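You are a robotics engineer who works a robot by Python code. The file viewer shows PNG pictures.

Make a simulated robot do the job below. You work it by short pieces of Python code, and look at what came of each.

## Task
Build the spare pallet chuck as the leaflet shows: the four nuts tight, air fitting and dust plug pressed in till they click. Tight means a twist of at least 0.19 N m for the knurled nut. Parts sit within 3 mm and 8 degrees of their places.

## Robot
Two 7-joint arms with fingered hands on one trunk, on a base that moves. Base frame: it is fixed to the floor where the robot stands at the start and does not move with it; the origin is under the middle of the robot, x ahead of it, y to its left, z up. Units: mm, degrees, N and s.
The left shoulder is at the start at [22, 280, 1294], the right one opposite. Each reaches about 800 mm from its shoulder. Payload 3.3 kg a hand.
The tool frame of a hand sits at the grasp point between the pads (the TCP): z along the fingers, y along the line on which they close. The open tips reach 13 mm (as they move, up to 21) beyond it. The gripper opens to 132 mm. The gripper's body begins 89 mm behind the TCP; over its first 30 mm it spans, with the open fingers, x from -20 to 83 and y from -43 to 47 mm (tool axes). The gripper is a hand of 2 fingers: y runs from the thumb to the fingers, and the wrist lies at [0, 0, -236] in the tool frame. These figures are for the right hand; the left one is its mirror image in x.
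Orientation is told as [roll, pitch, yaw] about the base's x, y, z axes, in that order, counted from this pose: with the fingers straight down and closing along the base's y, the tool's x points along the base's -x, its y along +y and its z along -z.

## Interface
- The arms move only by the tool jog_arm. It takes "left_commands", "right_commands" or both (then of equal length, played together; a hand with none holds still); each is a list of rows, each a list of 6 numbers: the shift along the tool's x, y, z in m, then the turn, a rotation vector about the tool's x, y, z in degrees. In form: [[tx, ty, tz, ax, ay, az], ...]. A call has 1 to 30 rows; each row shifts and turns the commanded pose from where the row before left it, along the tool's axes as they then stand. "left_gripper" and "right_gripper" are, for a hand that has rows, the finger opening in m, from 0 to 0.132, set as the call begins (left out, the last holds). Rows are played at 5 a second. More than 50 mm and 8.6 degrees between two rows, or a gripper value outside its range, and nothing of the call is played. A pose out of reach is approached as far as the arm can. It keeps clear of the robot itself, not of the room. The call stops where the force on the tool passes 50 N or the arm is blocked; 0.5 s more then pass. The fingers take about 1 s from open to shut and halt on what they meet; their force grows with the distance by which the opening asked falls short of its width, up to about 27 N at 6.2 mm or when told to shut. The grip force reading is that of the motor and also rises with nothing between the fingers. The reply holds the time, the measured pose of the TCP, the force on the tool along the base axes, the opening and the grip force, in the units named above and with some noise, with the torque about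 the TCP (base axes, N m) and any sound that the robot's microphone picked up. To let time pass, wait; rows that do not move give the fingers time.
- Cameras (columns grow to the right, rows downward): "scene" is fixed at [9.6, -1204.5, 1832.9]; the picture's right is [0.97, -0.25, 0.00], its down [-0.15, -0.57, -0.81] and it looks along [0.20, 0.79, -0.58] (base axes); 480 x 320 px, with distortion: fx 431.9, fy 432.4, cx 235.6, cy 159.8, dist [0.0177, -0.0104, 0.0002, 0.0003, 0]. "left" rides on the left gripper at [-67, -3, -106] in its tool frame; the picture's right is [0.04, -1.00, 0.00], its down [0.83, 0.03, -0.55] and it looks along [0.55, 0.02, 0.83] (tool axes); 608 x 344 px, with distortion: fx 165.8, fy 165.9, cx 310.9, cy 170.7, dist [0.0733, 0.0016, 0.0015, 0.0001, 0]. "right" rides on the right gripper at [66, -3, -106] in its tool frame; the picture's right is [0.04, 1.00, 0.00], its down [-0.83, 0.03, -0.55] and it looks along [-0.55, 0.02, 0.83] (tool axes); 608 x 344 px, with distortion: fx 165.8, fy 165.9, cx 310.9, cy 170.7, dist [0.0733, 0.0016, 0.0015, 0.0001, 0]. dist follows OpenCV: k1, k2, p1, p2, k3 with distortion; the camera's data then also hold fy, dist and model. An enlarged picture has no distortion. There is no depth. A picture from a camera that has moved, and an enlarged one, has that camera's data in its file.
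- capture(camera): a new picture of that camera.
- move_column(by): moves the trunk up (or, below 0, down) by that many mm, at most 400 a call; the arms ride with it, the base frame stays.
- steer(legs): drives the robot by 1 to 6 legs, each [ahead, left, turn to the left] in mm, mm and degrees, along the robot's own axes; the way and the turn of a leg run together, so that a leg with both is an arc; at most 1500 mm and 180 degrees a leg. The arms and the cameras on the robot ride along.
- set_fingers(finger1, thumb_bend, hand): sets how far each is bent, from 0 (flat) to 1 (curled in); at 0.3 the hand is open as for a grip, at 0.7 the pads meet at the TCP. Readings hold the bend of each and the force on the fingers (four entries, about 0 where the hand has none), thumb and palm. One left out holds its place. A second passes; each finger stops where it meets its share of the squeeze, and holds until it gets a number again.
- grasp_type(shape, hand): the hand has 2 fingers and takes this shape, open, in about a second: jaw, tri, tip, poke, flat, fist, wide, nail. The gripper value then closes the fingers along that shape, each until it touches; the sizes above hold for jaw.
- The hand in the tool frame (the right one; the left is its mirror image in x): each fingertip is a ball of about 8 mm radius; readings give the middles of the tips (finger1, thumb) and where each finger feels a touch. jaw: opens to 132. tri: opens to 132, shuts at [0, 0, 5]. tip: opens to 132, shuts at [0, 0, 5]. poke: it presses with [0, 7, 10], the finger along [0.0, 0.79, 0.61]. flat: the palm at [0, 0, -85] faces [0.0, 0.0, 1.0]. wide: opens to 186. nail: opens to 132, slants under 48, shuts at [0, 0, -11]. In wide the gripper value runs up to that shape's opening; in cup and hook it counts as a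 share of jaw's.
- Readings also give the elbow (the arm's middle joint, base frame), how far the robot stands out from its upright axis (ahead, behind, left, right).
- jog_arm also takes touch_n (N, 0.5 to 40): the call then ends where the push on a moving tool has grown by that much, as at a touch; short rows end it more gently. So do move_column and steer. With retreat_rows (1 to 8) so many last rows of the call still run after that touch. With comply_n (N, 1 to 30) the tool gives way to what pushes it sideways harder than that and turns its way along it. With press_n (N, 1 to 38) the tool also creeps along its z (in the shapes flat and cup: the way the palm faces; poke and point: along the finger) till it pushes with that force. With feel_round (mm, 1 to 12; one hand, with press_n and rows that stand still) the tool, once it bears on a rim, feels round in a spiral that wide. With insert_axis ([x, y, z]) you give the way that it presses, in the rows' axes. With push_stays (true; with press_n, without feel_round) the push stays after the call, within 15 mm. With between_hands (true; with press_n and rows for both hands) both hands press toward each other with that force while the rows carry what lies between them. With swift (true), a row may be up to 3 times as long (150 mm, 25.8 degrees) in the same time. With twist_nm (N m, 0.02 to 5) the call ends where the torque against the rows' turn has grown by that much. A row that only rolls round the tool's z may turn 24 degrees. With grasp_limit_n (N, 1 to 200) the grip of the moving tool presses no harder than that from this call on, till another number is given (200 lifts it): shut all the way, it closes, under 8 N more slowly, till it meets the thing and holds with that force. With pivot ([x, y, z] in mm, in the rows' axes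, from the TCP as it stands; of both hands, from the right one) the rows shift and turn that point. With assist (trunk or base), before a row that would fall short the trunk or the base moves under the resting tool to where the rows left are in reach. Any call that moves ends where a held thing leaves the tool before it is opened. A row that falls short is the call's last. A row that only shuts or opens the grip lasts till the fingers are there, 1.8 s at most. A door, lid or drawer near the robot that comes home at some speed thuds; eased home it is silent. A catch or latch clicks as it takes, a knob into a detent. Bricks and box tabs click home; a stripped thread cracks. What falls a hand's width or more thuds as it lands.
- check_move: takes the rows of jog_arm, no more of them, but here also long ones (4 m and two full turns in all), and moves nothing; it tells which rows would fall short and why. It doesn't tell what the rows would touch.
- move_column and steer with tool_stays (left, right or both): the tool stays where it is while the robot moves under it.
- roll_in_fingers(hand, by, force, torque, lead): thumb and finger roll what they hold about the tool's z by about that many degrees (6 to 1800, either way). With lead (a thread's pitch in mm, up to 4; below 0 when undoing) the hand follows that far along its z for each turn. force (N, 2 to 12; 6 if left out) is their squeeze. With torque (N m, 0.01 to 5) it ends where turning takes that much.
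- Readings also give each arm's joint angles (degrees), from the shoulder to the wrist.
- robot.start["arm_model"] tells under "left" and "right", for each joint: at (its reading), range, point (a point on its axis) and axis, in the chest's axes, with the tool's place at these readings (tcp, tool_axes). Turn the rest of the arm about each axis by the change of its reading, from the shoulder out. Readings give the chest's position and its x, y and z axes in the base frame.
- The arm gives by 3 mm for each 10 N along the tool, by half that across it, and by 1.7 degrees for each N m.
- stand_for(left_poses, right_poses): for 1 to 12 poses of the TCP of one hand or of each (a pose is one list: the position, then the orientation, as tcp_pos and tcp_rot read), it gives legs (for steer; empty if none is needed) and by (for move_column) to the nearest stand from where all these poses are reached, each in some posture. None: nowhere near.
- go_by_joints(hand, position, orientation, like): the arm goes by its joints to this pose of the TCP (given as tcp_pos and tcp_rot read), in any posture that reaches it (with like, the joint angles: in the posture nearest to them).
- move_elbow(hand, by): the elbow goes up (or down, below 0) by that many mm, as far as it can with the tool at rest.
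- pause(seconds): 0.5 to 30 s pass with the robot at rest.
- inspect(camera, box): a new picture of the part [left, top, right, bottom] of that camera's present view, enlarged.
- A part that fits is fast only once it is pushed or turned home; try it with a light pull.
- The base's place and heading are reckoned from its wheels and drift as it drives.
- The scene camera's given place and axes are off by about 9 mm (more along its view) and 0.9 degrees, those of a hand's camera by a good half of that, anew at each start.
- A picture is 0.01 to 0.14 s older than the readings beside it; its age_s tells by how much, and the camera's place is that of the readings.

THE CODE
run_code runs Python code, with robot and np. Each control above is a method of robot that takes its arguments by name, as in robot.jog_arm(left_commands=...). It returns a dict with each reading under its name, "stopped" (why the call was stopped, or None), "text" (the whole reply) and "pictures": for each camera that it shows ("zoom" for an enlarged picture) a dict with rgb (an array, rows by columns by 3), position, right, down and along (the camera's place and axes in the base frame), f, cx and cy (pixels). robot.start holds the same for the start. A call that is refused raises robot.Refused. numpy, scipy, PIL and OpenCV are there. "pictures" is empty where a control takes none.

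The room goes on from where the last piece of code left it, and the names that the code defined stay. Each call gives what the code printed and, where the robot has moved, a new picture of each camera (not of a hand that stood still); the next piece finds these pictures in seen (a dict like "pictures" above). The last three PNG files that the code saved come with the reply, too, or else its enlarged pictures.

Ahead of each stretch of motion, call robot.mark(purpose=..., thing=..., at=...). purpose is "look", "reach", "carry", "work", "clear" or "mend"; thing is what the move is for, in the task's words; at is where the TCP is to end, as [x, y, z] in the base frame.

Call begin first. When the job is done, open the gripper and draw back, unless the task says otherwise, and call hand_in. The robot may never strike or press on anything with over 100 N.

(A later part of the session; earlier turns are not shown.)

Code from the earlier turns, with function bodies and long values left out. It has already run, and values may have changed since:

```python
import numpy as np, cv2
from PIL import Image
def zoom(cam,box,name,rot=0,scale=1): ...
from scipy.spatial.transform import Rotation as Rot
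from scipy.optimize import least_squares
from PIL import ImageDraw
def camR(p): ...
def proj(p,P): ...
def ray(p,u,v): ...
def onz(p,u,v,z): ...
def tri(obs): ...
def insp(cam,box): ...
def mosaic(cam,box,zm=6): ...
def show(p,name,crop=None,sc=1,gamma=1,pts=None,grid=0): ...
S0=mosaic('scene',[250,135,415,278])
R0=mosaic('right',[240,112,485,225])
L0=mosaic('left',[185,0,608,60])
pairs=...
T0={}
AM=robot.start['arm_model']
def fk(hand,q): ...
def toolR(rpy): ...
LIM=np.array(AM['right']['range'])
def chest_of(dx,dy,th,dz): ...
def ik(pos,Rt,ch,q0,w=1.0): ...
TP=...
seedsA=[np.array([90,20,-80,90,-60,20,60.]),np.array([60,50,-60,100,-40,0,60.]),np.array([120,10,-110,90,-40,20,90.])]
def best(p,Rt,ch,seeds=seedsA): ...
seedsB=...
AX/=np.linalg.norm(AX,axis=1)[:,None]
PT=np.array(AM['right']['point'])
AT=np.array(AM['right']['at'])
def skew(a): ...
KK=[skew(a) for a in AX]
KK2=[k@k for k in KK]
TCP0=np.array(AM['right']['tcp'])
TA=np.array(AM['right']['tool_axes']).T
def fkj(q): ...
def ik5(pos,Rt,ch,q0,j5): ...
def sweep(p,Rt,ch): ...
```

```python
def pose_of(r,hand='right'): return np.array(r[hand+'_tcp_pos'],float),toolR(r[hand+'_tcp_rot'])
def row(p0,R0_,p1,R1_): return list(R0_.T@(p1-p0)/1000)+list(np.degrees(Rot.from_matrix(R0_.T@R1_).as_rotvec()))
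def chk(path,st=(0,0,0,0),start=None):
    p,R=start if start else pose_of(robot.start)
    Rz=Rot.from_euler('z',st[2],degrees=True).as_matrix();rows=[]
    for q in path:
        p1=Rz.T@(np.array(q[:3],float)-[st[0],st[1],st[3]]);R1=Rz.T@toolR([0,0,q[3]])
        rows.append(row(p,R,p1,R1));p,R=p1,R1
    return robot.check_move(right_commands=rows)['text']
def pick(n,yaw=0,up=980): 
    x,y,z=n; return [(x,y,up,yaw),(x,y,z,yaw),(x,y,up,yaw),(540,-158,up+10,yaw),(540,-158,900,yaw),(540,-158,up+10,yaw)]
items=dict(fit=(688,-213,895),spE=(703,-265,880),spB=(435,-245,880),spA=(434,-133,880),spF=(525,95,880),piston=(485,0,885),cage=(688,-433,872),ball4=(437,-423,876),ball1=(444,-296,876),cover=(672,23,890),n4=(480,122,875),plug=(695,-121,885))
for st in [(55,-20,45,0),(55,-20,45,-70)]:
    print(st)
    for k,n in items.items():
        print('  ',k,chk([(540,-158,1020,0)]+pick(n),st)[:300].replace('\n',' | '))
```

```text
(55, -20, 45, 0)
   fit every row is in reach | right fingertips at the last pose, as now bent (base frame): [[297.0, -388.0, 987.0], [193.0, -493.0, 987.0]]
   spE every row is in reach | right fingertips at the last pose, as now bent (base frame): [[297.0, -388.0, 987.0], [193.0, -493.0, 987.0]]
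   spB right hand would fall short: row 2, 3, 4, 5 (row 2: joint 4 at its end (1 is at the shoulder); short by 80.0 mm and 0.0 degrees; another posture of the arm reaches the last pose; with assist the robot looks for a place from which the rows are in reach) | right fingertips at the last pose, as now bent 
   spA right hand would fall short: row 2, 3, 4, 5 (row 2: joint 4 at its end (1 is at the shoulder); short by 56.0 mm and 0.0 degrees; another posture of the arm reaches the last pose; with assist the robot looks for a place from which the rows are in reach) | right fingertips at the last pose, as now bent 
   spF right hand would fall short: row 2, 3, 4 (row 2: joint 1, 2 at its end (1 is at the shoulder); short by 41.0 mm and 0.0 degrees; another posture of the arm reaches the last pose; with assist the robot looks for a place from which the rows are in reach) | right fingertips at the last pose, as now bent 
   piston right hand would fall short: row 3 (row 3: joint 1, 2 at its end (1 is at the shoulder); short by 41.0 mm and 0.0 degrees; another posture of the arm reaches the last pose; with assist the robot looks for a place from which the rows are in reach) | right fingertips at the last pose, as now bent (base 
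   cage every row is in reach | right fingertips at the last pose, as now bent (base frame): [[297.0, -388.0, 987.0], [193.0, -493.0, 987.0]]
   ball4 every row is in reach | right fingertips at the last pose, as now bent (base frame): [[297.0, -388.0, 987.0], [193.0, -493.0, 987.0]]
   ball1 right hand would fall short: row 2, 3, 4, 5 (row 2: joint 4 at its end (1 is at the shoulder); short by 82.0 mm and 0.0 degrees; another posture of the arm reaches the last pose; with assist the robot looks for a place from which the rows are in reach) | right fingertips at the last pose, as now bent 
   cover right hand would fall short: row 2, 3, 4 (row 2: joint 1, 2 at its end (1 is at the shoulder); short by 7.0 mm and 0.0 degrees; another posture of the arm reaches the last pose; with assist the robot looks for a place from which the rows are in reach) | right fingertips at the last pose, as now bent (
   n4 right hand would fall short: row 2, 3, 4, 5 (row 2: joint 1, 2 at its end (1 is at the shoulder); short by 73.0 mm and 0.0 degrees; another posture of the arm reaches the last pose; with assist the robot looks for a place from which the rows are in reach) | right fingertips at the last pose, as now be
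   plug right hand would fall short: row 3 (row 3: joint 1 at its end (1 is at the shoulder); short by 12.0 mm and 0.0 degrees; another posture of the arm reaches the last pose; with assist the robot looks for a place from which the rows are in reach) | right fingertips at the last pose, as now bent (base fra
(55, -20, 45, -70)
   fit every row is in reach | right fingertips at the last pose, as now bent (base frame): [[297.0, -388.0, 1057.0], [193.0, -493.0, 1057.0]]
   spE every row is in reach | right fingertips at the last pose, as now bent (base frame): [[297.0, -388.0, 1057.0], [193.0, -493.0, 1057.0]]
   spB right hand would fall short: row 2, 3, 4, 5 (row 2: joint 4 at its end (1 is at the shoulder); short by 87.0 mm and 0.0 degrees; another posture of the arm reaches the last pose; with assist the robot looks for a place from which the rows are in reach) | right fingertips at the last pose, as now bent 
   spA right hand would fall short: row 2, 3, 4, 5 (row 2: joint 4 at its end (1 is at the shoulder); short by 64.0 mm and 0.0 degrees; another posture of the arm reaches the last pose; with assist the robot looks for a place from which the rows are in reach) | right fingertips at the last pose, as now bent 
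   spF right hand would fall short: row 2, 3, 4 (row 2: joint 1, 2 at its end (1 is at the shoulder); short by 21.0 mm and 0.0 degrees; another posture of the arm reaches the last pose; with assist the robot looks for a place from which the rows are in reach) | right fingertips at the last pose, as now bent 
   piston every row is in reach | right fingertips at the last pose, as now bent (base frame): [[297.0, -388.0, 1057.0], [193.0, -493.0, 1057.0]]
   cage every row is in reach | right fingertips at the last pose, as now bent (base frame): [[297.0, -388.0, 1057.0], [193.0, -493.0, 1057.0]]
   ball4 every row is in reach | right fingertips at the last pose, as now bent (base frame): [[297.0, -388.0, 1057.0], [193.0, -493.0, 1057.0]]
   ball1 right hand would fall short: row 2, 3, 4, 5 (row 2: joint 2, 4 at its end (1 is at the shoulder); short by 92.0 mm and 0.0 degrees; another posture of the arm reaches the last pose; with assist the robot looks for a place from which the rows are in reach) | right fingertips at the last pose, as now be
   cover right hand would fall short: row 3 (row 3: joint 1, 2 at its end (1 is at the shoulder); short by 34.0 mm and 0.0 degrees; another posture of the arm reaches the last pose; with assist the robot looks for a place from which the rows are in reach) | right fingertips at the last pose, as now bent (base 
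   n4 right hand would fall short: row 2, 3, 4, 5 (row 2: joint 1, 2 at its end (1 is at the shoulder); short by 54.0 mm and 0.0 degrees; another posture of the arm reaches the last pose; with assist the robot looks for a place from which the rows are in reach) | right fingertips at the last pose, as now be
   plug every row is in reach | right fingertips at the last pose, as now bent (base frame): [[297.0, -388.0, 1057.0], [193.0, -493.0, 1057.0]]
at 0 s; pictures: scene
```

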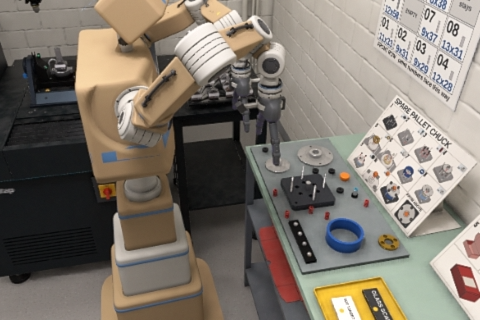

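```python
H=mosaic('scene',[222,50,302,175]); 
pl,Rl=pose_of(robot.start,'left');pr,Rr=pose_of(robot.start,'right')
pts=[pr+Rr@np.array(t) for t in robot.start['right_fingertips']]+[pl+Rl@np.array(t) for t in robot.start['left_fingertips']]+[pr,pl]
show(H,'a.png',sc=1.3,gamma=.7,pts=proj(H,pts),grid=100)
F=mosaic('right',[130,130,490,343],3)
show(F,'b.png',gamma=.6,pts=proj(F,pts[:2]+[pr]),grid=100)
print(F['f'],proj(F,pts[:2]+[pr]))
zoom('right',[480,110,607,200],'c.png',0,2)
```

```text
517.3499999999999 [[829.49 108.61]
 [229.99  90.07]
 [534.33 110.73]]
at 0 s; pictures: a.png, b.png, c.png
```

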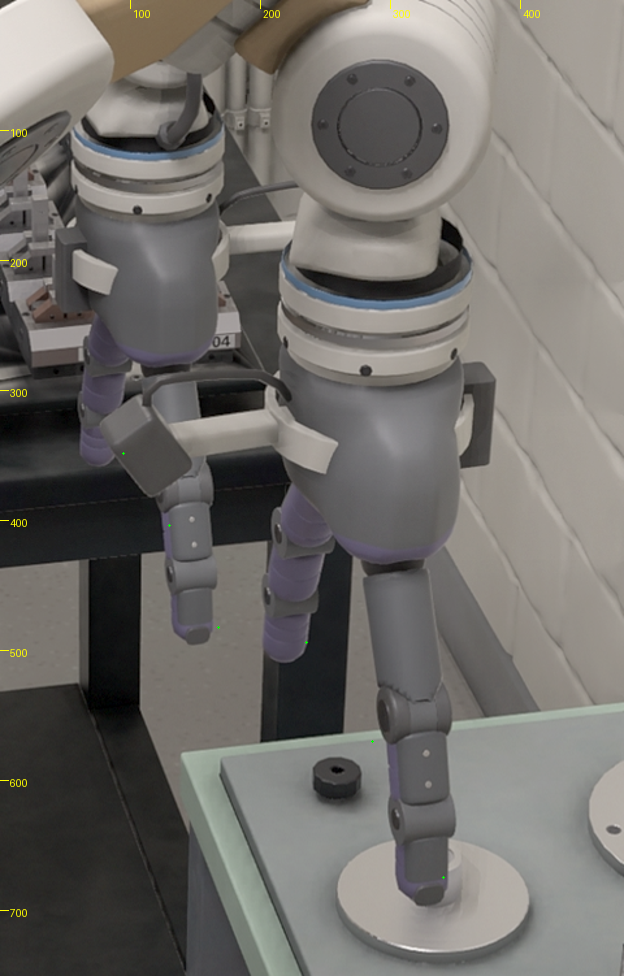

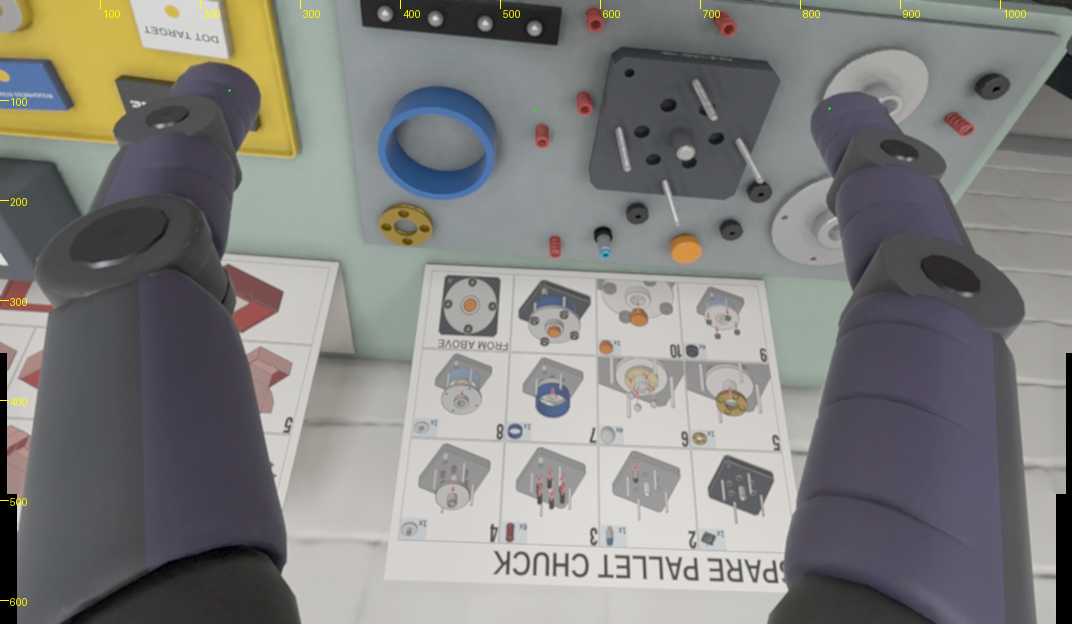

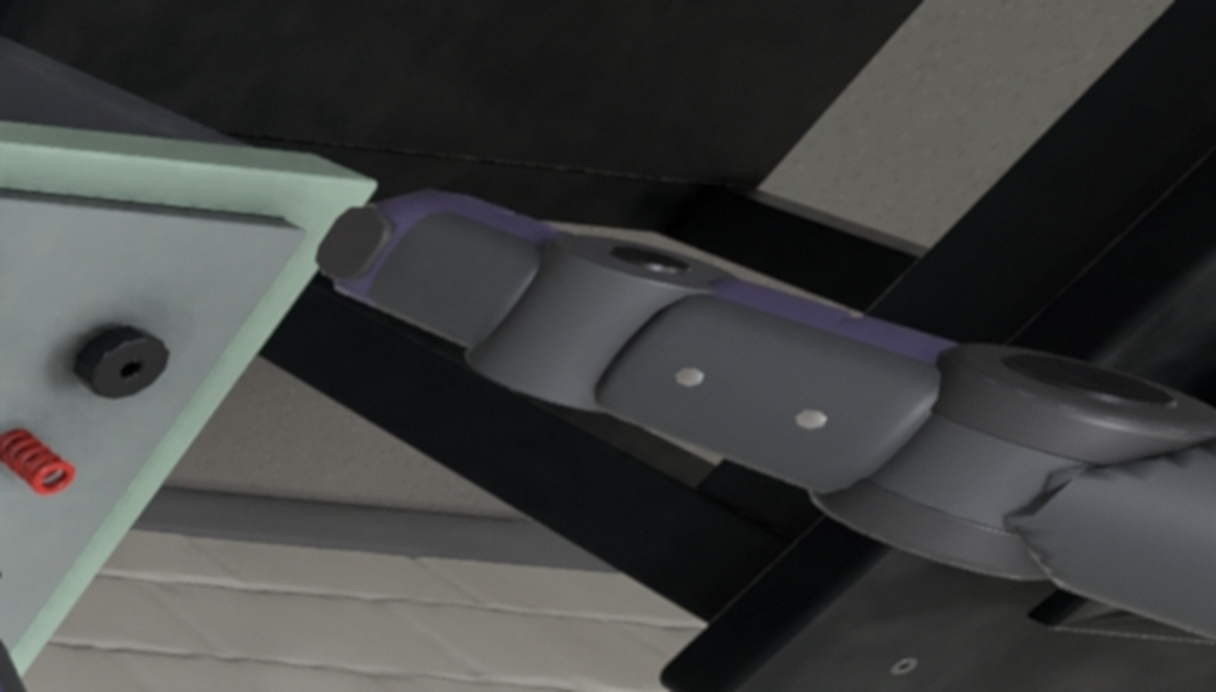

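```python
def corr(p,d):
    # d: shift (camera axes, mm) and turn (camera axes, deg)
    R=camR(p); 
    if 1:
        U,_,Vt=np.linalg.svd(R);R=U@Vt
    R2=Rot.from_rotvec(np.radians(d[3:6])).as_matrix()@R
    q=dict(p);q['position']=p['position']+R.T@np.array(d[:3]);q['right'],q['down'],q['along']=R2;return q
obs=[]
for k,(a,b) in pairs.items(): obs+= [(0,k,a),(1,k,b)]
obs+=[(2,'spA',(1241,214)),(2,'spB',(1686,186)),(2,'ball1',(1879,136)),(2,'ball2',(2042,141)),(2,'ball3',(2205,146)),(2,'mat1',(2368,322)),(1,'spF',(1266,363))]
grp={}
for k in pairs:
    grp[k]='ball' if k.startswith('ball') else 'plate' if k in('port','h1','h2','h3','h4','h5','h6','sNb','sRb','sFb','sLb') else 'stud' if k in('sN','sR','sF','sL') else 'sp' if k.startswith('sp') else 'nut' if k[0]=='n' else 'cg' if k.startswith('cg') else 'cv' if k.startswith('cv') else 'mat' if k.startswith('mat') else k
grp['spF']='sp';T0['spF']=np.array([525,95,888.])
keys=list(grp);gs=sorted(set(grp.values()));cams=[S0,R0,L0]
x0=np.r_[np.zeros(18),np.ravel([T0[k][:2] for k in keys]),[np.mean([T0[k][2] for k in keys if grp[k]==g]) for g in gs]]
def unp(x): return {k:np.r_[x[18+2*i:20+2*i],x[18+2*len(keys)+gs.index(grp[k])]] for i,k in enumerate(keys)}
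def res(x):
    cs=[corr(c,x[6*i:6*i+6]) for i,c in enumerate(cams)];P=unp(x)
    r=[(proj(cs[c],P[k])[0]-uv)/1.2 for c,k,uv in obs]
    r+=[(P[s]-P[s+'b'])[:2]/.5 for s in('sN','sR','sF','sL')]
    return np.r_[np.concatenate(r),x[:18]/np.array([5,5,8,.5,.5,.5]+[3,3,4,.3,.3,.3]*2)]
s=least_squares(res,x0,loss='soft_l1');print(s.x[:18].reshape(3,6),np.std(s.fun))
T1=unp(s.x);D0=s.x[:18].reshape(3,6)
for k in keys: print(k,T1[k])
print(np.sqrt(np.diag(np.linalg.inv(s.jac.T@s.jac)))[[6,7,8,9,10,11,18,19,-1]])
```

```text
[[ 0.12 -0.55  1.15  0.02 -0.43 -0.29]
 [-1.12 -2.13  2.89 -0.18  0.47  0.33]
 [-0.91  0.67 -7.08 -0.19  0.09  0.23]] 0.7065654938591966
ball1 [ 447.05 -301.98  875.68]
ball2 [ 444.36 -344.14  875.68]
ball3 [ 441.79 -386.09  875.68]
ball4 [ 439.64 -428.58  875.68]
port [ 482.13 -216.41  884.24]
h1 [ 513.55 -176.35  884.24]
h2 [ 543.66 -196.21  884.24]
h3 [ 575.88 -180.36  884.24]
h4 [ 577.82 -143.89  884.24]
h5 [ 547.77 -123.94  884.24]
h6 [ 515.54 -139.98  884.24]
post [ 545.84 -160.03  913.04]
sN [ 488.05 -156.53  943.62]
sR [ 542.87 -218.12  943.62]
sF [ 604.18 -163.76  943.62]
sL [ 549.77 -101.98  943.62]
sNb [ 487.95 -156.61  884.24]
sRb [ 542.76 -218.2   884.24]
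sFb [ 604.24 -163.79  884.24]
sLb [ 549.87 -101.92  884.24]
spA [ 436.77 -139.69  885.56]
spB [ 437.95 -250.81  885.56]
spC [ 520.2  -252.56  885.56]
spD [ 559.3  -290.32  885.56]
spE [ 711.54 -268.78  885.56]
fit [ 698.25 -214.97  896.95]
plug [ 707.27 -120.36  879.82]
n1 [ 658.99 -182.32  876.72]
n2 [678.56 -74.04 876.72]
n3 [621.57 -57.93 876.72]
n4 [487.35 121.16 876.72]
cg1 [ 693.88 -417.22  871.09]
cg2 [ 714.99 -438.68  871.09]
cg3 [ 693.47 -460.1   871.09]
cg4 [ 672.23 -438.72  871.09]
cv1 [657.43 -19.71 871.52]
cv2 [720.65  33.13 871.52]
mat1 [ 401.1  -474.4   862.02]
mat2 [ 730.25 -492.88  862.02]
spF [526.59 107.78 885.56]
[2.36 3.31 3.24 0.2  0.23 0.21 3.17 2.68 4.66]
at 0 s; pictures: none, as the robot has not moved
```

```python
def stand(sx,sy,th,dz):
    o=Rot.from_euler('z',th,degrees=True).apply([21,-280.5,0]);return (round(sx-o[0]),round(sy-o[1]),th,dz)
def pk(n,dst,yaw=0,up=975):
    x,y,z=n;return [(x,y,up,yaw),(x,y,z,yaw),(x,y,up,yaw),(dst[0],dst[1],up,yaw),(dst[0],dst[1],dst[2],yaw),(dst[0],dst[1],up,yaw)]
import re
def short(t): 
    return 'ok' if t.startswith('every') else t.split('; another')[0].split('; with assist')[0].split('\n')[0].replace('right hand would fall short: ','')[:150]
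its=dict(fit=((698,-215,888),(482,-216,900)),spE=((711,-269,880),(576,-180,895)),spD=((559,-290,880),(544,-196,895)),spB=((438,-251,880),(513,-176,895)),spA=((437,-140,880),(515,-140,895)),spF=((527,108,880),(548,-124,895)),cage=((694,-439,868),(546,-160,915)))
for st in [stand(228,-220,35,0),stand(228,-220,35,-60),stand(215,-220,35,-40),stand(228,-220,35,40)]:
    print(st)
    for k,(n,d) in its.items(): print('  ',k,short(chk([(560,-230,1020,0)]+pk(n,d),st)))
```

```text
(50, -2, 35, 0)
   fit row 3 (row 3: joint 1 at its end (1 is at the shoulder); short by 38.0 mm and 0.0 degrees
   spE row 3, 4 (row 3: joint 1 at its end (1 is at the shoulder); short by 54.0 mm and 0.0 degrees
   spD ok
   spB row 2 (row 2: joint 4 at its end (1 is at the shoulder); short by 6.0 mm and 0.0 degrees
   spA ok
   spF row 2, 3, 4, 5 (row 2: joint 1, 2 at its end (1 is at the shoulder); short by 119.0 mm and 0.0 degrees
   cage row 3, 4 (row 3: joint 1 at its end (1 is at the shoulder); short by 65.0 mm and 0.0 degrees
(50, -2, 35, -60)
   fit ok
   spE ok
   spD ok
   spB row 2, 3, 4 (row 2: joint 4 at its end (1 is at the shoulder); short by 20.0 mm and 0.0 degrees
   spA row 2, 4 (row 2: joint 2, 4 at its end (1 is at the shoulder); short by 8.0 mm and 0.0 degrees
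   spF row 2, 3, 4, 5 (row 2: joint 1, 2 at its end (1 is at the shoulder); short by 100.0 mm and 0.0 degrees
   cage row 3 (row 3: joint 1 at its end (1 is at the shoulder); short by 6.0 mm and 0.0 degrees
(37, -2, 35, -40)
   fit row 3 (row 3: joint 1 at its end (1 is at the shoulder); short by 11.0 mm and 0.0 degrees
   spE row 3 (row 3: joint 1 at its end (1 is at the shoulder); short by 28.0 mm and 0.0 degrees
   spD ok
   spB row 2 (row 2: joint 4 at its end (1 is at the shoulder); short by 4.0 mm and 0.0 degrees
   spA ok
   spF row 2, 3, 4, 5 (row 2: joint 1, 2 at its end (1 is at the shoulder); short by 108.0 mm and 0.0 degrees
   cage row 3, 4 (row 3: joint 1 at its end (1 is at the shoulder); short by 46.0 mm and 0.0 degrees
(50, -2, 35, 40)
   fit row 3, 4 (row 3: joint 1 at its end (1 is at the shoulder); short by 78.0 mm and 0.0 degrees
   spE row 3, 4, 6 (row 3: joint 1 at its end (1 is at the shoulder); short by 92.0 mm and 0.0 degrees
   spD ok
   spB ok
   spA row 3, 6 (row 3: joint 1, 2 at its end (1 is at the shoulder); short by 43.0 mm and 0.0 degrees
   spF row 2, 3, 4, 5, 6 (row 2: joint 1, 2 at its end (1 is at the shoulder); short by 140.0 mm and 0.0 degrees
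   cage row 3, 4 (row 3: joint 1 at its end (1 is at the shoulder); short by 106.0 mm and 0.0 degrees
at 0 s; pictures: scene
```

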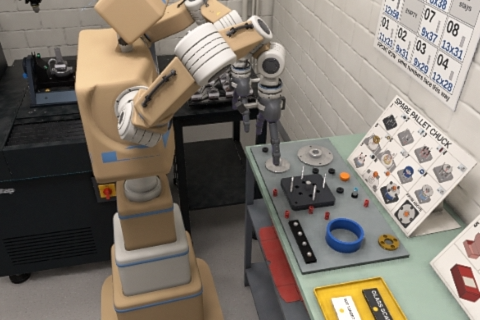

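```python
def ikn(pos,Rt,ch,q0,it=80):
    c,Rc=ch;p=Rc.T@(np.array(pos,float)-c);Rr=Rc.T@Rt;q=np.array(q0,float);mid=LIM.mean(1);half=(LIM[:,1]-LIM[:,0])/2
    for i in range(it):
        a,B,ps,J=fkj(q);e=np.r_[p-a,cv2.Rodrigues(Rr@B.T)[0].ravel()*300]
        Ji=J.T@np.linalg.inv(J@J.T+25*np.eye(6));d=np.degrees(Ji@e)
        g=-((q-mid)/half)**5/half*600*(i<it-8)
        n=np.linalg.svd(J)[2][-1];d+=n*np.clip(n@g,-3,3);d*=min(1,15/np.abs(d).max());q+=d
    return q,np.linalg.norm(e),np.min(np.minimum(q-LIM[:,0],LIM[:,1]-q)),c+Rc@ps[3]
TT=dict(fitU=(698,-215,975),fit=(698,-215,888),portU=(482,-216,975),port=(482,-216,900),spE=(711,-269,880),spD=(559,-290,880),spB=(438,-251,880),spA=(437,-140,880),spF=(527,108,880),cage=(694,-439,868),cover=(689,7,880),ctr=(546,-160,1000))
for st in [stand(228,-220,35,0),stand(228,-220,35,-40),stand(228,-220,27,-20)]:
    print(st);ch=chest_of(*st)
    for k,p in TT.items():
        q,e,m,el=ikn(p,toolR([0,0,0]),ch,[90,50,-105,80,-65,0,50]);print('  ',k,np.round(q),round(e,1),round(m),np.round(el))
```

```text
(50, -2, 35, 0)
   fitU [ 104.   53. -126.   60.  -73.   19.   42.] 0.0 11 [ 511. -289. 1324.]
   fit [  84.   50. -113.   49.  -66.   15.   37.] 0.0 18 [ 514. -273. 1262.]
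   portU [ 109.   81. -115.  134.  -84.   -2.   88.] 0.0 0 [ 449. -411. 1305.]
   port [  80.   79. -104.  126.  -71.  -15.   80.] 0.0 13 [ 456. -402. 1273.]
   spE [  81.   50. -117.   35.  -64.   23.   27.] 0.0 20 [ 512. -273. 1249.]
   spD [ 70.  84. -95. 101. -66.  -7.  51.] 0.0 18 [ 437. -423. 1271.]
   spB [ 61.  86. -94. 132. -65. -23.  76.] 0.0 12 [ 426. -433. 1269.]
code17:8: RuntimeWarning: divide by zero encountered in scalar divide
  n=np.linalg.svd(J)[2][-1];d+=n*np.clip(n@g,-3,3);d*=min(1,15/np.abs(d).max());q+=d
   spA [  84.   58. -115.  130.  -67.  -21.  103.] 0.0 14 [ 504. -312. 1263.]
   spF [  86.   10. -115.   63.  -65.    8.   91.] 0.0 19 [ 479.  -73. 1264.]
   cage [  71.   58. -142.   20.  -38.   53.   30.] 0.0 5 [ 490. -327. 1218.]
   cover [  83.    9. -153.   25.  -42.   50.   78.] 0.0 -6 [ 481.  -84. 1235.]
   ctr [ 119.   64. -127.  117.  -76.    7.   84.] 0.0 8 [ 485. -347. 1352.]
(50, -2, 35, -40)
   fitU [ 112.   52. -132.   61.  -75.   23.   42.] 0.0 9 [ 506. -289. 1311.]
   fit [  93.   53. -118.   55.  -69.   16.   40.] 0.0 15 [ 514. -284. 1251.]
   portU [ 125.   81. -121.  137.  -89.    7.   90.] 0.0 -5 [ 445. -414. 1283.]
   port [  95.   80. -110.  131.  -78.   -9.   84.] 0.0 6 [ 452. -408. 1251.]
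   spE [  89.   54. -119.   43.  -69.   21.   28.] 0.0 15 [ 512. -289. 1239.]
   spD [ 79.  87. -95. 105. -74.  -5.  53.] 0.0 10 [ 430. -431. 1243.]
   spB [ 69.  89. -91. 138. -75. -17.  82.] 0.0 6 [ 419. -441. 1242.]
   spA [  96.   58. -121.  136.  -69.  -15.  109.] 0.0 8 [ 506. -312. 1259.]
   spF [  94.   11. -118.   70.  -65.   13.   96.] 0.0 19 [ 483.  -77. 1260.]
   cage [  81.   60. -141.   23.  -52.   49.   17.] 0.0 6 [ 495. -330. 1208.]
   cover [  89.   11. -146.   29.  -54.   46.   69.] 0.0 1 [ 487.  -87. 1227.]
   ctr [ 130.   62. -131.  118.  -78.   13.   85.] 0.0 6 [ 476. -348. 1339.]
(82, 20, 27, -20)
   fitU [ 107.   45. -128.   62.  -72.   23.   44.] 0.0 12 [ 508. -289. 1322.]
   fit [  89.   44. -117.   53.  -67.   16.   40.] 0.0 17 [ 514. -279. 1258.]
   portU [ 120.   71. -125.  136.  -79.    2.   89.] 0.0 5 [ 446. -410. 1319.]
   port [  94.   71. -115.  128.  -72.  -12.   83.] 0.0 12 [ 457. -403. 1270.]
   spE [  86.   44. -118.   40.  -67.   21.   28.] 0.0 17 [ 512. -283. 1245.]
   spD [  83.   77. -104.  103.  -70.   -6.   52.] 0.0 14 [ 433. -428. 1257.]
   spB [  77.   80. -104.  135.  -72.  -20.   79.] 0.0 9 [ 421. -439. 1250.]
   spA [  91.   50. -120.  133.  -67.  -18.  106.] 0.0 11 [ 507. -310. 1266.]
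   spF [  90.    2. -117.   66.  -65.   11.   94.] 0.0 19 [ 482.  -75. 1262.]
   cage [  79.   52. -144.   22.  -46.   51.   23.] 0.0 3 [ 493. -330. 1215.]
   cover [  87.    2. -150.   28.  -48.   48.   74.] 0.0 -3 [ 485.  -86. 1233.]
   ctr [ 122.   55. -127.  118.  -73.   11.   86.] 0.0 11 [ 479. -345. 1358.]
at 0 s; pictures: none, as the robot has not moved
```

```python
LOG=[];ST={'r':robot.start}
def brief(r,hand='right'):
    print('t',r.get('t'),'stop:',r['stopped'],'| pos',r[hand+'_tcp_pos'],'rot',r[hand+'_tcp_rot'],'F',r[hand+'_contact_force'],'T',r[hand+'_ft_torque'],'w',r[hand+'_gripper_width'],'gf',r[hand+'_gripper_force'],'tips',r[hand+'_fingertips'],'q',r[hand+'_joint angles'])
    known=('t:','left_','right_','trunk travel','robot x','stands out','chest ')
    ex=[l for l in r['text'].split('\n') if l and not l.startswith(known)]
    if ex: print('   >>',' | '.join(ex))
def did(r,quiet=False):
    ST['r']=r;LOG.append({k:v for k,v in r.items() if k!='pictures'})
    if not quiet: brief(r)
    return r
robot.mark(purpose='reach',thing='air fitting',at=[698,-215,890])
r=did(robot.steer(legs=[[66,3,31]]));print(r['text'])
```

```text
t 2.0 stop: None | pos [509.0, -56.9, 1192.4] rot [0.2, 0.0, 31.7] F [0.1, 0.7, -0.4] T [0.03, -0.03, 0.0] w 131.8 gf 0.2 tips [[0.4, 73.7, 5.0], [-0.2, -74.3, 5.2]] q [-26.5, 146.3, 46.5, 113.1, -69.6, 44.3, 67.5]
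t: 2.0
left_tcp_pos: [365.3, 191.3, 1114.6]
left_tcp_rot: [0.1, 0.0, 31.7]
left_contact_force: [-1.4, 0.3, -0.6]
left_ft_torque: [-0.02, -0.01, 0.02]
left_gripper_width: 131.8
left_gripper_force: 0.1
left_shape: jaw
left_bend: [0.3, 0.3]
left_finger forces: [0.0, 0.0, 0.0, 0.0, 0.0, 0.0]
left_fingertips: [[0.5, 73.7, 4.5], [0.4, -75.8, 5.1]]
left_joint angles: [118.2, -13.6, -96.9, 75.3, -83.8, 29.4, -91.2]
left_elbow: [190.1, 317.6, 1420.0]
right_tcp_pos: [509.0, -56.9, 1192.4]
right_tcp_rot: [0.2, 0.0, 31.7]
right_contact_force: [0.1, 0.7, -0.4]
right_ft_torque: [0.03, -0.03, 0.0]
right_gripper_width: 131.8
right_gripper_force: 0.2
right_shape: jaw
right_bend: [0.3, 0.3]
right_finger forces: [0.1, 0.0, 0.0, 0.1, 0.1, 0.0]
right_fingertips: [[0.4, 73.7, 5.0], [-0.2, -74.3, 5.2]]
right_joint angles: [-26.5, 146.3, 46.5, 113.1, -69.6, 44.3, 67.5]
right_elbow: [415.7, -260.0, 1511.0]
trunk travel left (down, up): [-575.0, 186.0]
robot x, y, heading: [63.3, 22.9, 31.8]
stands out: [437.0, 300.0, 341.0, 500.0]
chest position: [69.2, 21.3, 1293.0]
chest axes: [[0.8505, 0.5259, -0.0103], [-0.5259, 0.8505, 0.0018], [0.0097, 0.0039, 0.9999]]
at 2 s; pictures: scene, right, left
```

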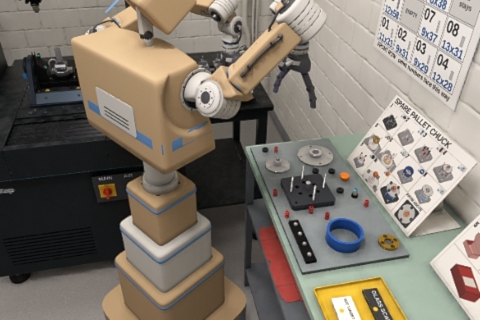

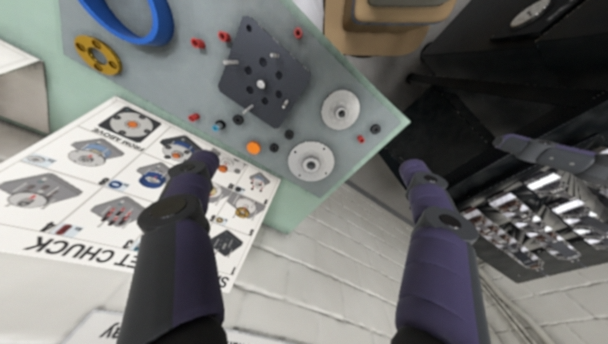

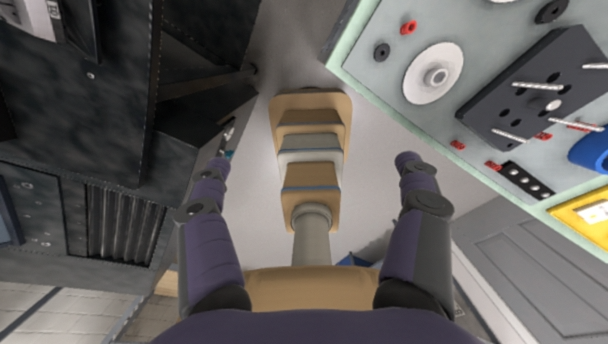

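```python
S1=mosaic('scene',[250,135,415,278]); R1=mosaic('right',[175,0,415,190],5)
print(R1['rgb'].shape,R1['f'])
show(R1,'a.png',gamma=.7,grid=100,pts=proj(corr(R1,D0[1]),list(T1.values())))
show(S1,'b.png',crop=[0,0,700,450],sc=1.6,gamma=.7,grid=50)
```

```text
(924, 1193, 3) 844.4
at 2 s; pictures: a.png, b.png
```

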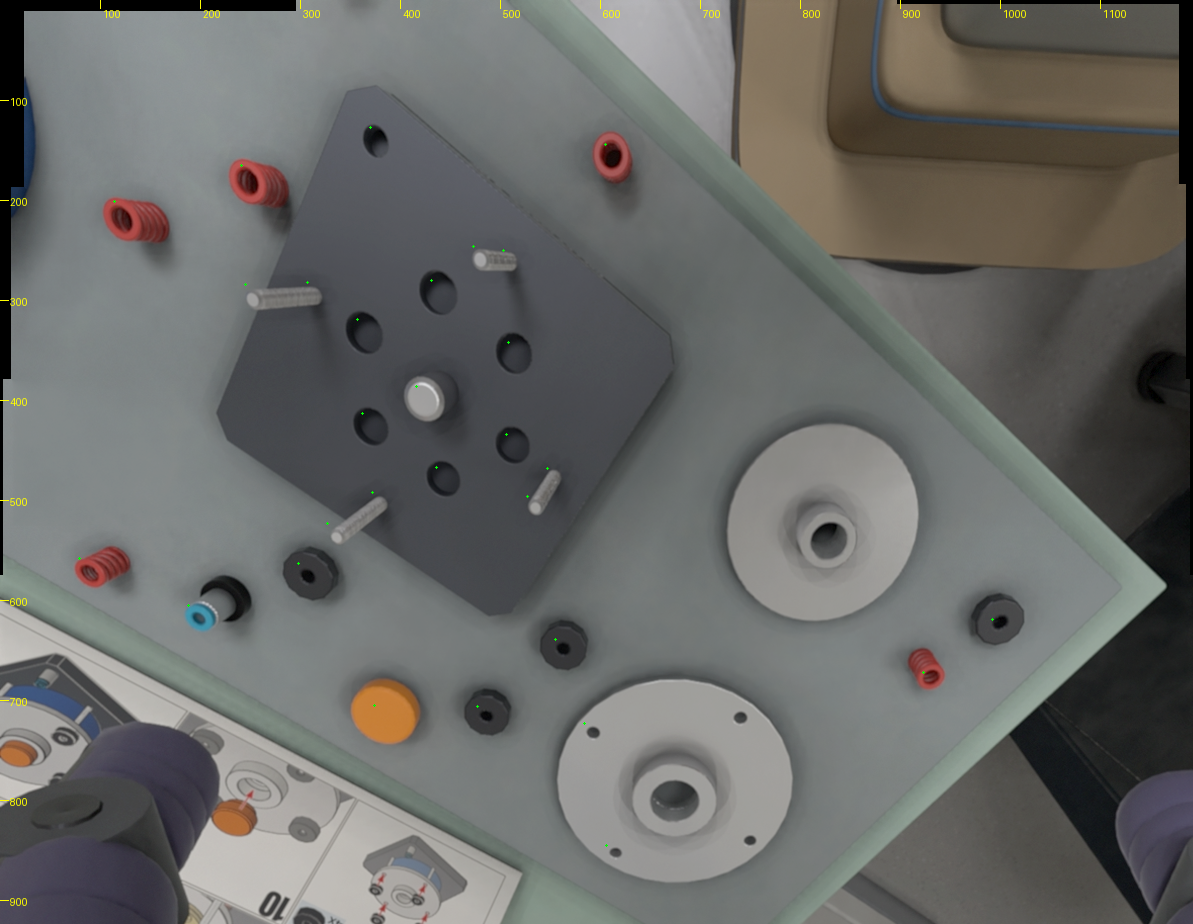

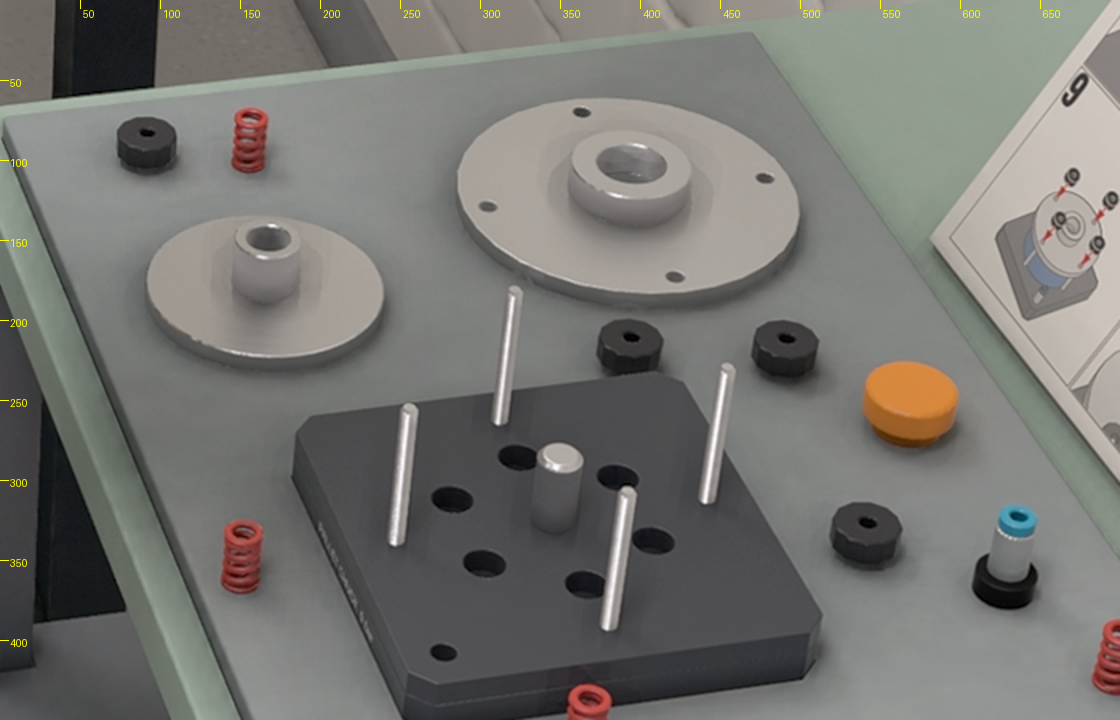

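```python
def chest_now(r=None):
    r=r or ST['r'];return np.array(r['chest position'],float),np.array(r['chest axes'],float)
ch=chest_now();print(ch[1][:,0])
q,e,m,el=ikn((605,-180,1035),toolR([0,0,0]),ch,[100,50,-115,80,-70,0,50]);print(q,e,m,el)
q0=np.array(ST['r']['right_joint angles'])
for s_ in np.linspace(0,1,6):
    p,Rm,ps,_=fkj(q0+(q-q0)*s_);print(ch[0]+ch[1]@p,(ch[1]@Rm)[:,2],ch[0]+ch[1]@ps[3])
r=did(robot.go_by_joints(hand='right',position=[605,-180,1035],orientation=[0,0,0],like=[float(a) for a in q]))
```

```text
[ 0.85 -0.53  0.01]
[  99.    -40.14 -170.83   17.61    0.07   77.18   93.06] 128.60557595506367 -23.833381050692992 [ 223.47 -174.74 1266.84]
[ 194.86 -404.6  1201.14] [ 0.02 -0.01 -1.  ] [ -31.34 -413.96 1513.1 ]
[ 146.34 -542.47 1171.75] [ 0.58  0.34 -0.74] [-183.45 -472.82 1388.76]
[ 207.57 -497.66 1009.54] [ 0.79  0.55 -0.28] [-151.1  -487.51 1202.74]
[ 339.79 -279.59  928.76] [ 0.49  0.87 -0.11] [  29.41 -446.91 1129.25]
[ 396.6  -143.02  923.73] [-0.06  0.85 -0.52] [ 189.5  -336.36 1200.25]
[ 500.12 -119.39 1048.66] [ 0.04  0.06 -1.  ] [ 224.94 -177.26 1303.55]
t 7.3 stop: None | pos [605.1, -179.8, 1035.8] rot [0.0, 0.2, 0.1] F [-0.6, 0.2, -0.2] T [-0.03, 0.02, 0.01] w 131.8 gf 0.1 tips [[0.4, 73.7, 5.0], [-0.2, -74.3, 5.2]] q [131.2, 58.6, -138.3, 102.7, -73.9, 16.7, 69.4]
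at 7 s; pictures: scene, right
```

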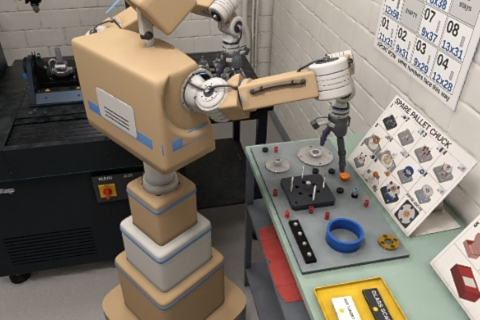

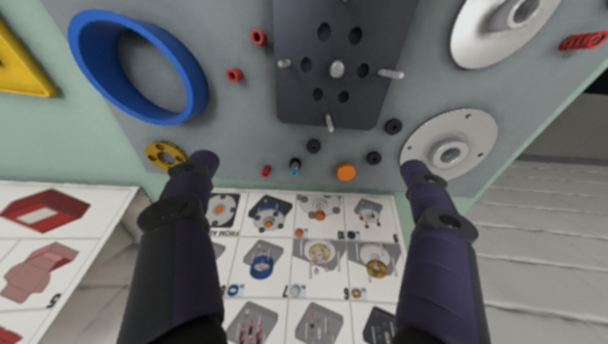

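```python
def chest_now(r=None):
    r=r or ST['r'];return np.array(r['chest position'],float),np.array(r['chest axes'],float).T
from scipy import ndimage as ndi
def rect(p,c,half,res=0.1):
    n=int(2*half/res)+1;g=(np.arange(n)-n//2)*res
    # picture: up=+x, left=+y
    X=c[0]-g[:,None]+0*g[None,:];Y=c[1]-g[None,:]+0*g[:,None]
    uv=proj(p,np.stack([X.ravel(),Y.ravel(),np.full(n*n,c[2])],1)).astype(np.float32)
    return cv2.remap(p['rgb'],uv[:,0].reshape(n,n),uv[:,1].reshape(n,n),cv2.INTER_CUBIC)
def samp(img,uv): return ndi.map_coordinates(img,[uv[:,1],uv[:,0]],order=1,mode='nearest')
def chan(p,mode):
    key='_'+mode
    if key not in p:
        a=p['rgb'].astype(np.float32)
        im={'g':lambda:np.log(a.mean(2)+8)*60,'red':lambda:(a[...,0]-a[...,1])/(a.sum(2)+30)*400,'blue':lambda:(a[...,2]-a[...,0])/(a.sum(2)+30)*400,'yel':lambda:(a[...,0]-a[...,2])/(a.sum(2)+30)*400,'lin':lambda:a.mean(2),'r':lambda:a[...,0]}[mode]()
        p[key]=cv2.GaussianBlur(im,(0,0),0.8)
    return p[key]
def circ(p,c,r,pol=1,mode='g',find=4.0,arc=None,fixr=False,win=0.9):
    """pol=+1: brighter outside. returns centre, radius, rms, share of inliers"""
    im=chan(p,mode);c=np.array(c,float)
    th=np.radians(np.arange(0,360,4.) if arc is None else np.concatenate([np.arange(a,b,3.) for a,b in np.atleast_2d(arc)]))
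    U=np.stack([np.cos(th),np.sin(th),0*th],1)
    mmpp=np.linalg.norm(c-p['position'])/p['f'];dl=max(0.25,1.3*mmpp)
    def grad(P,Un): 
        g=samp(im,proj(p,P+Un*dl))-samp(im,proj(p,P-Un*dl));return g*pol if pol else np.abs(g)
    if find:
        st=max(.3,find/14);g=np.arange(-find,find+.01,st);O=np.array([[a,b,0] for a in g for b in g])
        P=(c+O[:,None]+r*U[None]).reshape(-1,3);G=grad(P,np.tile(U,(len(O),1))).reshape(len(O),-1)
        c=c+O[np.argmax(np.mean(np.sign(G)*np.sqrt(np.abs(G)),1))]
    for it in range(3):
        w=max(win,2.5*mmpp)*(1 if it==0 else .7);ds=np.linspace(-w,w,31)
        P=(c+U[:,None]*(r+ds)[None,:,None]).reshape(-1,3);G=grad(P,np.repeat(U,31,0)).reshape(len(th),31)
        k=np.argmax(G,1);gm=G.max(1);W=np.clip(G-0.6*gm[:,None],0,None);W[np.abs(np.arange(31)[None]-k[:,None])>8]=0
        d=(W*ds).sum(1)/(W.sum(1)+1e-9);ok=(k>0)&(k<30)&(gm>0.2*np.median(gm))&(gm>0)
        E=c+U*(r+d)[:,None];E=E[ok]
        if len(E)<6: return c,r,9,0
        f=lambda x:np.linalg.norm(E[:,:2]-x[:2],axis=1)-(r if fixr else x[2])
        s=least_squares(f,[c[0],c[1],r],loss='cauchy',f_scale=max(.06,.4*mmpp));c[:2]=s.x[:2]
        if not fixr: r=s.x[2]
    e=np.abs(s.fun);inl=e<max(.2,mmpp)
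    circ.E=E[inl]
    return c,r,float(np.sqrt(np.mean(e[inl]**2))) if inl.any() else 9,inl.sum()/len(th)
def sheet(items,name,size=200,cols=6,gamma=.6):
    ims=[]
    for p,c,r,lab in items:
        rr=np.atleast_1d(r);half=rr.max()*1.5+2;res=2*half/size;a=rect(p,c,half,res);n=a.shape[0]
        im=Image.fromarray((255*(a/255.)**gamma).astype(np.uint8));d=ImageDraw.Draw(im)
        for r_ in rr:
            for t in np.radians(np.arange(0,360,12)): d.point((n//2+r_/res*np.cos(t),n//2+r_/res*np.sin(t)),fill=(0,255,0))
        d.point((n//2,n//2),fill=(0,255,0));d.text((2,2),lab,fill='yellow');ims.append(im)
    rows=(len(ims)+cols-1)//cols;o=Image.new('RGB',(min(cols,len(ims))*size,rows*size))
    for i,im in enumerate(ims): o.paste(im,(i%cols*size,i//cols*size))
    o.save(name)
R2=mosaic('right',[130,0,520,190],5);S2=mosaic('scene',[300,100,380,200])
R2['tcp']=pose_of(ST['r']);R1['tcp']=pose_of(LOG[0]);R0['tcp']=pose_of(robot.start)
print(R2['rgb'].shape)
show(R2,'a.png',gamma=.7,sc=.75,grid=100,pts=proj(corr(R2,D0[1]),list(T1.values())))
```

```text
(924, 1889, 3)
at 7 s; pictures: a.png
```

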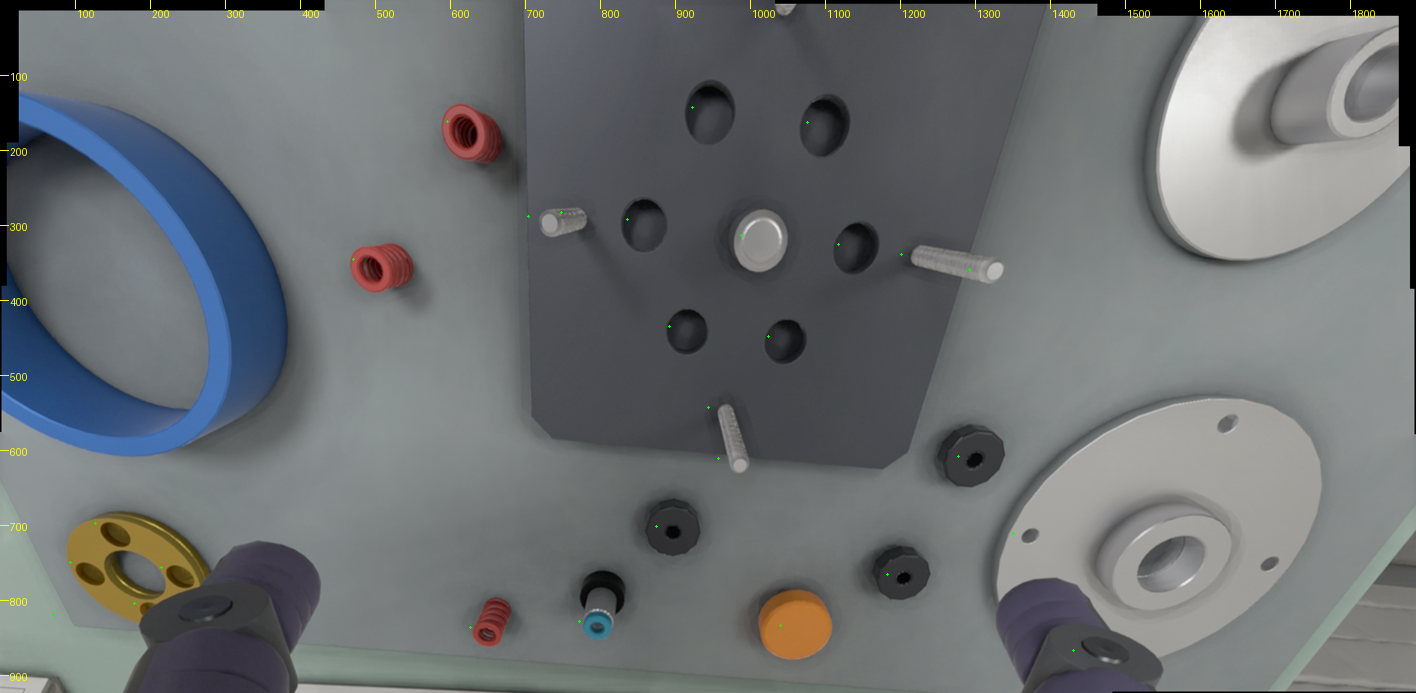

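```python
PIC={'S1':S1,'R0':R0,'R1':R1,'R2':R2}
for k,p in PIC.items(): p['cam']='scene' if k[0]=='S' else 'right';p['stand']=0 if k=='R0' else 1
OB={}
for k,(a,b) in pairs.items():
    if k.endswith('b') or k.startswith('mat'): continue
    OB['S1',k]=(np.array(a,float),1.2);OB['R0',k]=(np.array(b,float),1.2)
OB['R0','spF']=(np.array([1266,363.]),1.2)
for k,v in dict(spF=(251,118),pis=(267,237),cvh=(631,163),cv3=(582,112),cv4=(488,206)).items(): OB['S1',k]=(np.array(v)/1.6,1.2)
for k,v in dict(port=(375,141),h1=(438,292),h2=(364,332),h3=(371,426),h4=(443,478),h5=(513,444),h6=(514,353),post=(423,399),sN=(480,260),sR=(253,299),sF=(337,538),sL=(535,508),spA=(612,158),spC=(246,182),spD=(121,219),spE=(90,573),spF=(930,676),fit=(199,618),plug=(385,712),n1=(308,576),n2=(486,715),n3=(563,648),n4=(1000,622),cv1=(593,732),cv2=(615,852),cv3=(750,840),cv4=(740,717),pis=(828,541),cvh=(674,799)).items(): OB['R1',k]=(np.array(v,float),1.2)
for k,v in dict(h1=(710,112),h2=(644,225),h3=(687,331),h4=(785,341),h5=(856,247),h6=(824,125),post=(760,240),sR=(549,223),sF=(739,465),sL=(994,271),spC=(466,131),spD=(371,269),spE=(488,634),fit=(597,627),plug=(795,626),n1=(673,532),n2=(903,578),n3=(975,460),cv1=(1030,535),cv3=(1270,563),cv4=(1228,423),cvh=(1171,563),cg4=(115,534),cg3=(90,573),cg1=(180,576)).items(): OB['R2',k]=(np.array(v)/.75,1.6)
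grp.update(cv3='cv',cv4='cv',pis='pis',cvh='cvh')
W={k:T1[k].copy() for k in T1 if any(o[1]==k for o in OB)}
W.update(cv3=np.array([668,97,871.]),cv4=np.array([604,44,871.]),pis=np.array([490,20,895.]),cvh=np.array([662,38,885.]))
CAL={'scene':D0[0].copy(),'right':D0[1].copy()};STD={0:np.zeros(3),1:np.zeros(3)};REF=1;PN={}
PIV=np.array([546,-160,0.])
def standx(p,s):
    # picture pose given in its stand's odometry frame -> reference frame
    Rz=Rot.from_euler('z',s[2],degrees=True).as_matrix();q=dict(p)
    q['position']=Rz@(p['position']-PIV)+PIV+np.r_[s[:2],0]
    for a in('right','down','along'): q[a]=Rz@p[a]
    return q
def cal(p,name=None,CAL_=None,STD_=None,pn=None):
    CAL_=CAL_ or CAL;STD_=STD_ or STD
    d=CAL_[p['cam']]+(pn if pn is not None else PN.get(name,0));q=corr(p,d)
    return standx(q,STD_[p['stand']]) if p['cam']!='scene' and p['stand']!=REF else q
def BA(verbose=True,sp=.15,sr=.04):
    keys=[k for k in W if any(o[1]==k for o in OB)];gs=sorted({grp[k] for k in keys});pn=[n for n in PIC if PIC[n]['cam']=='right'];sts=[s for s in STD if s!=REF]
    by={n:[(k,*OB[n,k]) for (m,k) in OB if m==n] for n in PIC}
    by={n:([keys.index(a[0]) for a in v],np.array([a[1] for a in v]),np.array([a[2] for a in v])) for n,v in by.items() if v}
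    gi=[gs.index(grp[k]) for k in keys]
    x0=np.r_[CAL['scene'],CAL['right'],np.ravel([STD[s] for s in sts]),np.ravel([PN.get(n,np.zeros(6)) for n in pn]),np.ravel([W[k][:2] for k in keys]),[np.mean([W[k][2] for k in keys if grp[k]==g]) for g in gs]]
    o1=12+3*len(sts);o2=o1+6*len(pn);o3=o2+2*len(keys)
    def un(x): return {'scene':x[:6],'right':x[6:12]},{REF:np.zeros(3),**{s:x[12+3*i:15+3*i] for i,s in enumerate(sts)}},{n:x[o1+6*i:o1+6*i+6] for i,n in enumerate(pn)},np.c_[x[o2:o3].reshape(-1,2),x[o3:][gi]]
    def res(x):
        C,S,N,P=un(x)
        r=[((proj(cal(PIC[n],None,C,S,N.get(n,0)),P[i])-uv)/sg[:,None]).ravel() for n,(i,uv,sg) in by.items()]
        return np.r_[np.concatenate(r),x[:12]/[7,7,9,.6,.6,.6,3,3,4,.35,.35,.35],x[12:o1]/np.tile([6,6,.7],len(sts)),x[o1:o2]/np.tile([sp]*3+[sr]*3,len(pn)),EXTRA(C,dict(zip(keys,P)))]
    s=least_squares(res,x0,loss='soft_l1',x_scale='jac');C,S,N,P=un(s.x);CAL.update(C);STD.update(S);PN.update(N);W.update(zip(keys,P))
    if verbose:
        sd=np.sqrt(np.diag(np.linalg.pinv(s.jac.T@s.jac)))
        print('rms',np.std(s.fun),'scene',C['scene'],'\nright',C['right'],'+-',sd[6:12],'\nstands',S,'\nz',dict(zip(gs,np.round(s.x[o3:],1))),'+-',sd[o3])
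        for n,(i,uv,sg) in by.items():
            e=np.linalg.norm(proj(cal(PIC[n],n),P[i])-uv,axis=1);print(n,len(e),'med',round(np.median(e),2),'worst',keys[i[np.argmax(e)]],round(e.max(),1),N.get(n,''))
EXTRA=lambda C,P:np.zeros(0)
BA()
```

```text
rms 0.37231255320686446 scene [ 6.4  -6.31  1.34  0.02 -0.22  0.03] 
right [0.44 0.59 2.32 0.03 0.52 0.13] +- [1.6  2.22 3.42 0.12 0.19 0.25] 
stands {1: array([0., 0., 0.]), 0: array([-0.28,  6.3 ,  0.63])} 
z {'ball': np.float64(878.1), 'cg': np.float64(873.4), 'cv': np.float64(873.6), 'cvh': np.float64(888.3), 'fit': np.float64(899.3), 'nut': np.float64(879.0), 'pis': np.float64(895.7), 'plate': np.float64(886.9), 'plug': np.float64(883.0), 'post': np.float64(916.1), 'sp': np.float64(888.0), 'stud': np.float64(946.6)} +- 4.212890786301059
S1 38 med 0.43 worst plug 2.5 
R0 34 med 0.46 worst spA 1.5 [ 0.   -0.01  0.01 -0.01  0.    0.  ]
R1 29 med 0.47 worst spC 2.0 [ 0.01  0.01 -0.01  0.01 -0.01  0.01]
R2 25 med 0.37 worst plug 1.2 [-0.01  0.    0.   -0.    0.01 -0.01]
at 7 s; pictures: none, as the robot has not moved
```

```python
FE={**{f'h{i}':(6.7,1,'g') for i in range(1,7)},'port':(4.3,1,'g'),**{f'cv{i}':(3.5,1,'g') for i in range(1,5)},**{f'cg{i}':(6.3,1,'lin') for i in range(1,5)},**{f'n{i}':(2.8,1,'g') for i in range(1,5)},'fit':(2.3,1,'g')}
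def inpic(p,c,m=15):
    u,v=proj(p,c)[0];h,w=p['rgb'].shape[:2]
    return m<u<w-m and m<v<h-m and (np.array(c)-p['position'])@p['along']>20 and p['rgb'][int(v),int(u)].sum()>0
def refine(n,keys=None,find=1.5,only=True,sig=.5):
    p=cal(PIC[n],n);its=[]
    for k in (keys or FE):
        if (only and (n,k) not in OB) or not inpic(p,W[k]): continue
        r,pol,mode=FE[k];c,r2,rms,sh=circ(p,W[k],r,pol,mode,find=find)
        good=sh>.6 and abs(r2-r)<.9
        its.append((p,c,r2,f'{n} {k} r{r2:.2f} e{rms:.2f} s{sh:.2f} {"" if good else "BAD"}'))
        if good: OB[n,k]=(proj(p,c)[0],sig)
    return its
its=refine('R2')+refine('R1')
sheet(its,'a.png',170,8)
its=refine('S1')+refine('R0')
sheet(its,'b.png',170,8)
BA()
```

```text
rms 0.4528842652569287 scene [ 6.6  -4.32  4.78 -0.03 -0.24  0.13] 
right [-0.33  1.07  2.01 -0.08  0.5   0.16] +- [1.49 2.21 3.32 0.1  0.18 0.25] 
stands {1: array([0., 0., 0.]), 0: array([0.35, 6.23, 0.67])} 
z {'ball': np.float64(878.7), 'cg': np.float64(874.5), 'cv': np.float64(873.9), 'cvh': np.float64(888.6), 'fit': np.float64(900.3), 'nut': np.float64(879.4), 'pis': np.float64(895.8), 'plate': np.float64(887.2), 'plug': np.float64(883.4), 'post': np.float64(916.6), 'sp': np.float64(888.6), 'stud': np.float64(947.1)} +- 3.997857742008364
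S1 38 med 0.27 worst plug 2.7 
R0 34 med 0.24 worst spA 1.2 [ 0.    0.01 -0.02  0.01 -0.    0.  ]
R1 29 med 0.32 worst spC 2.5 [ 0.01 -0.    0.01  0.   -0.02  0.03]
R2 25 med 0.22 worst plug 1.6 [-0.01 -0.    0.01 -0.01  0.03 -0.03]
at 7 s; pictures: a.png, b.png
```

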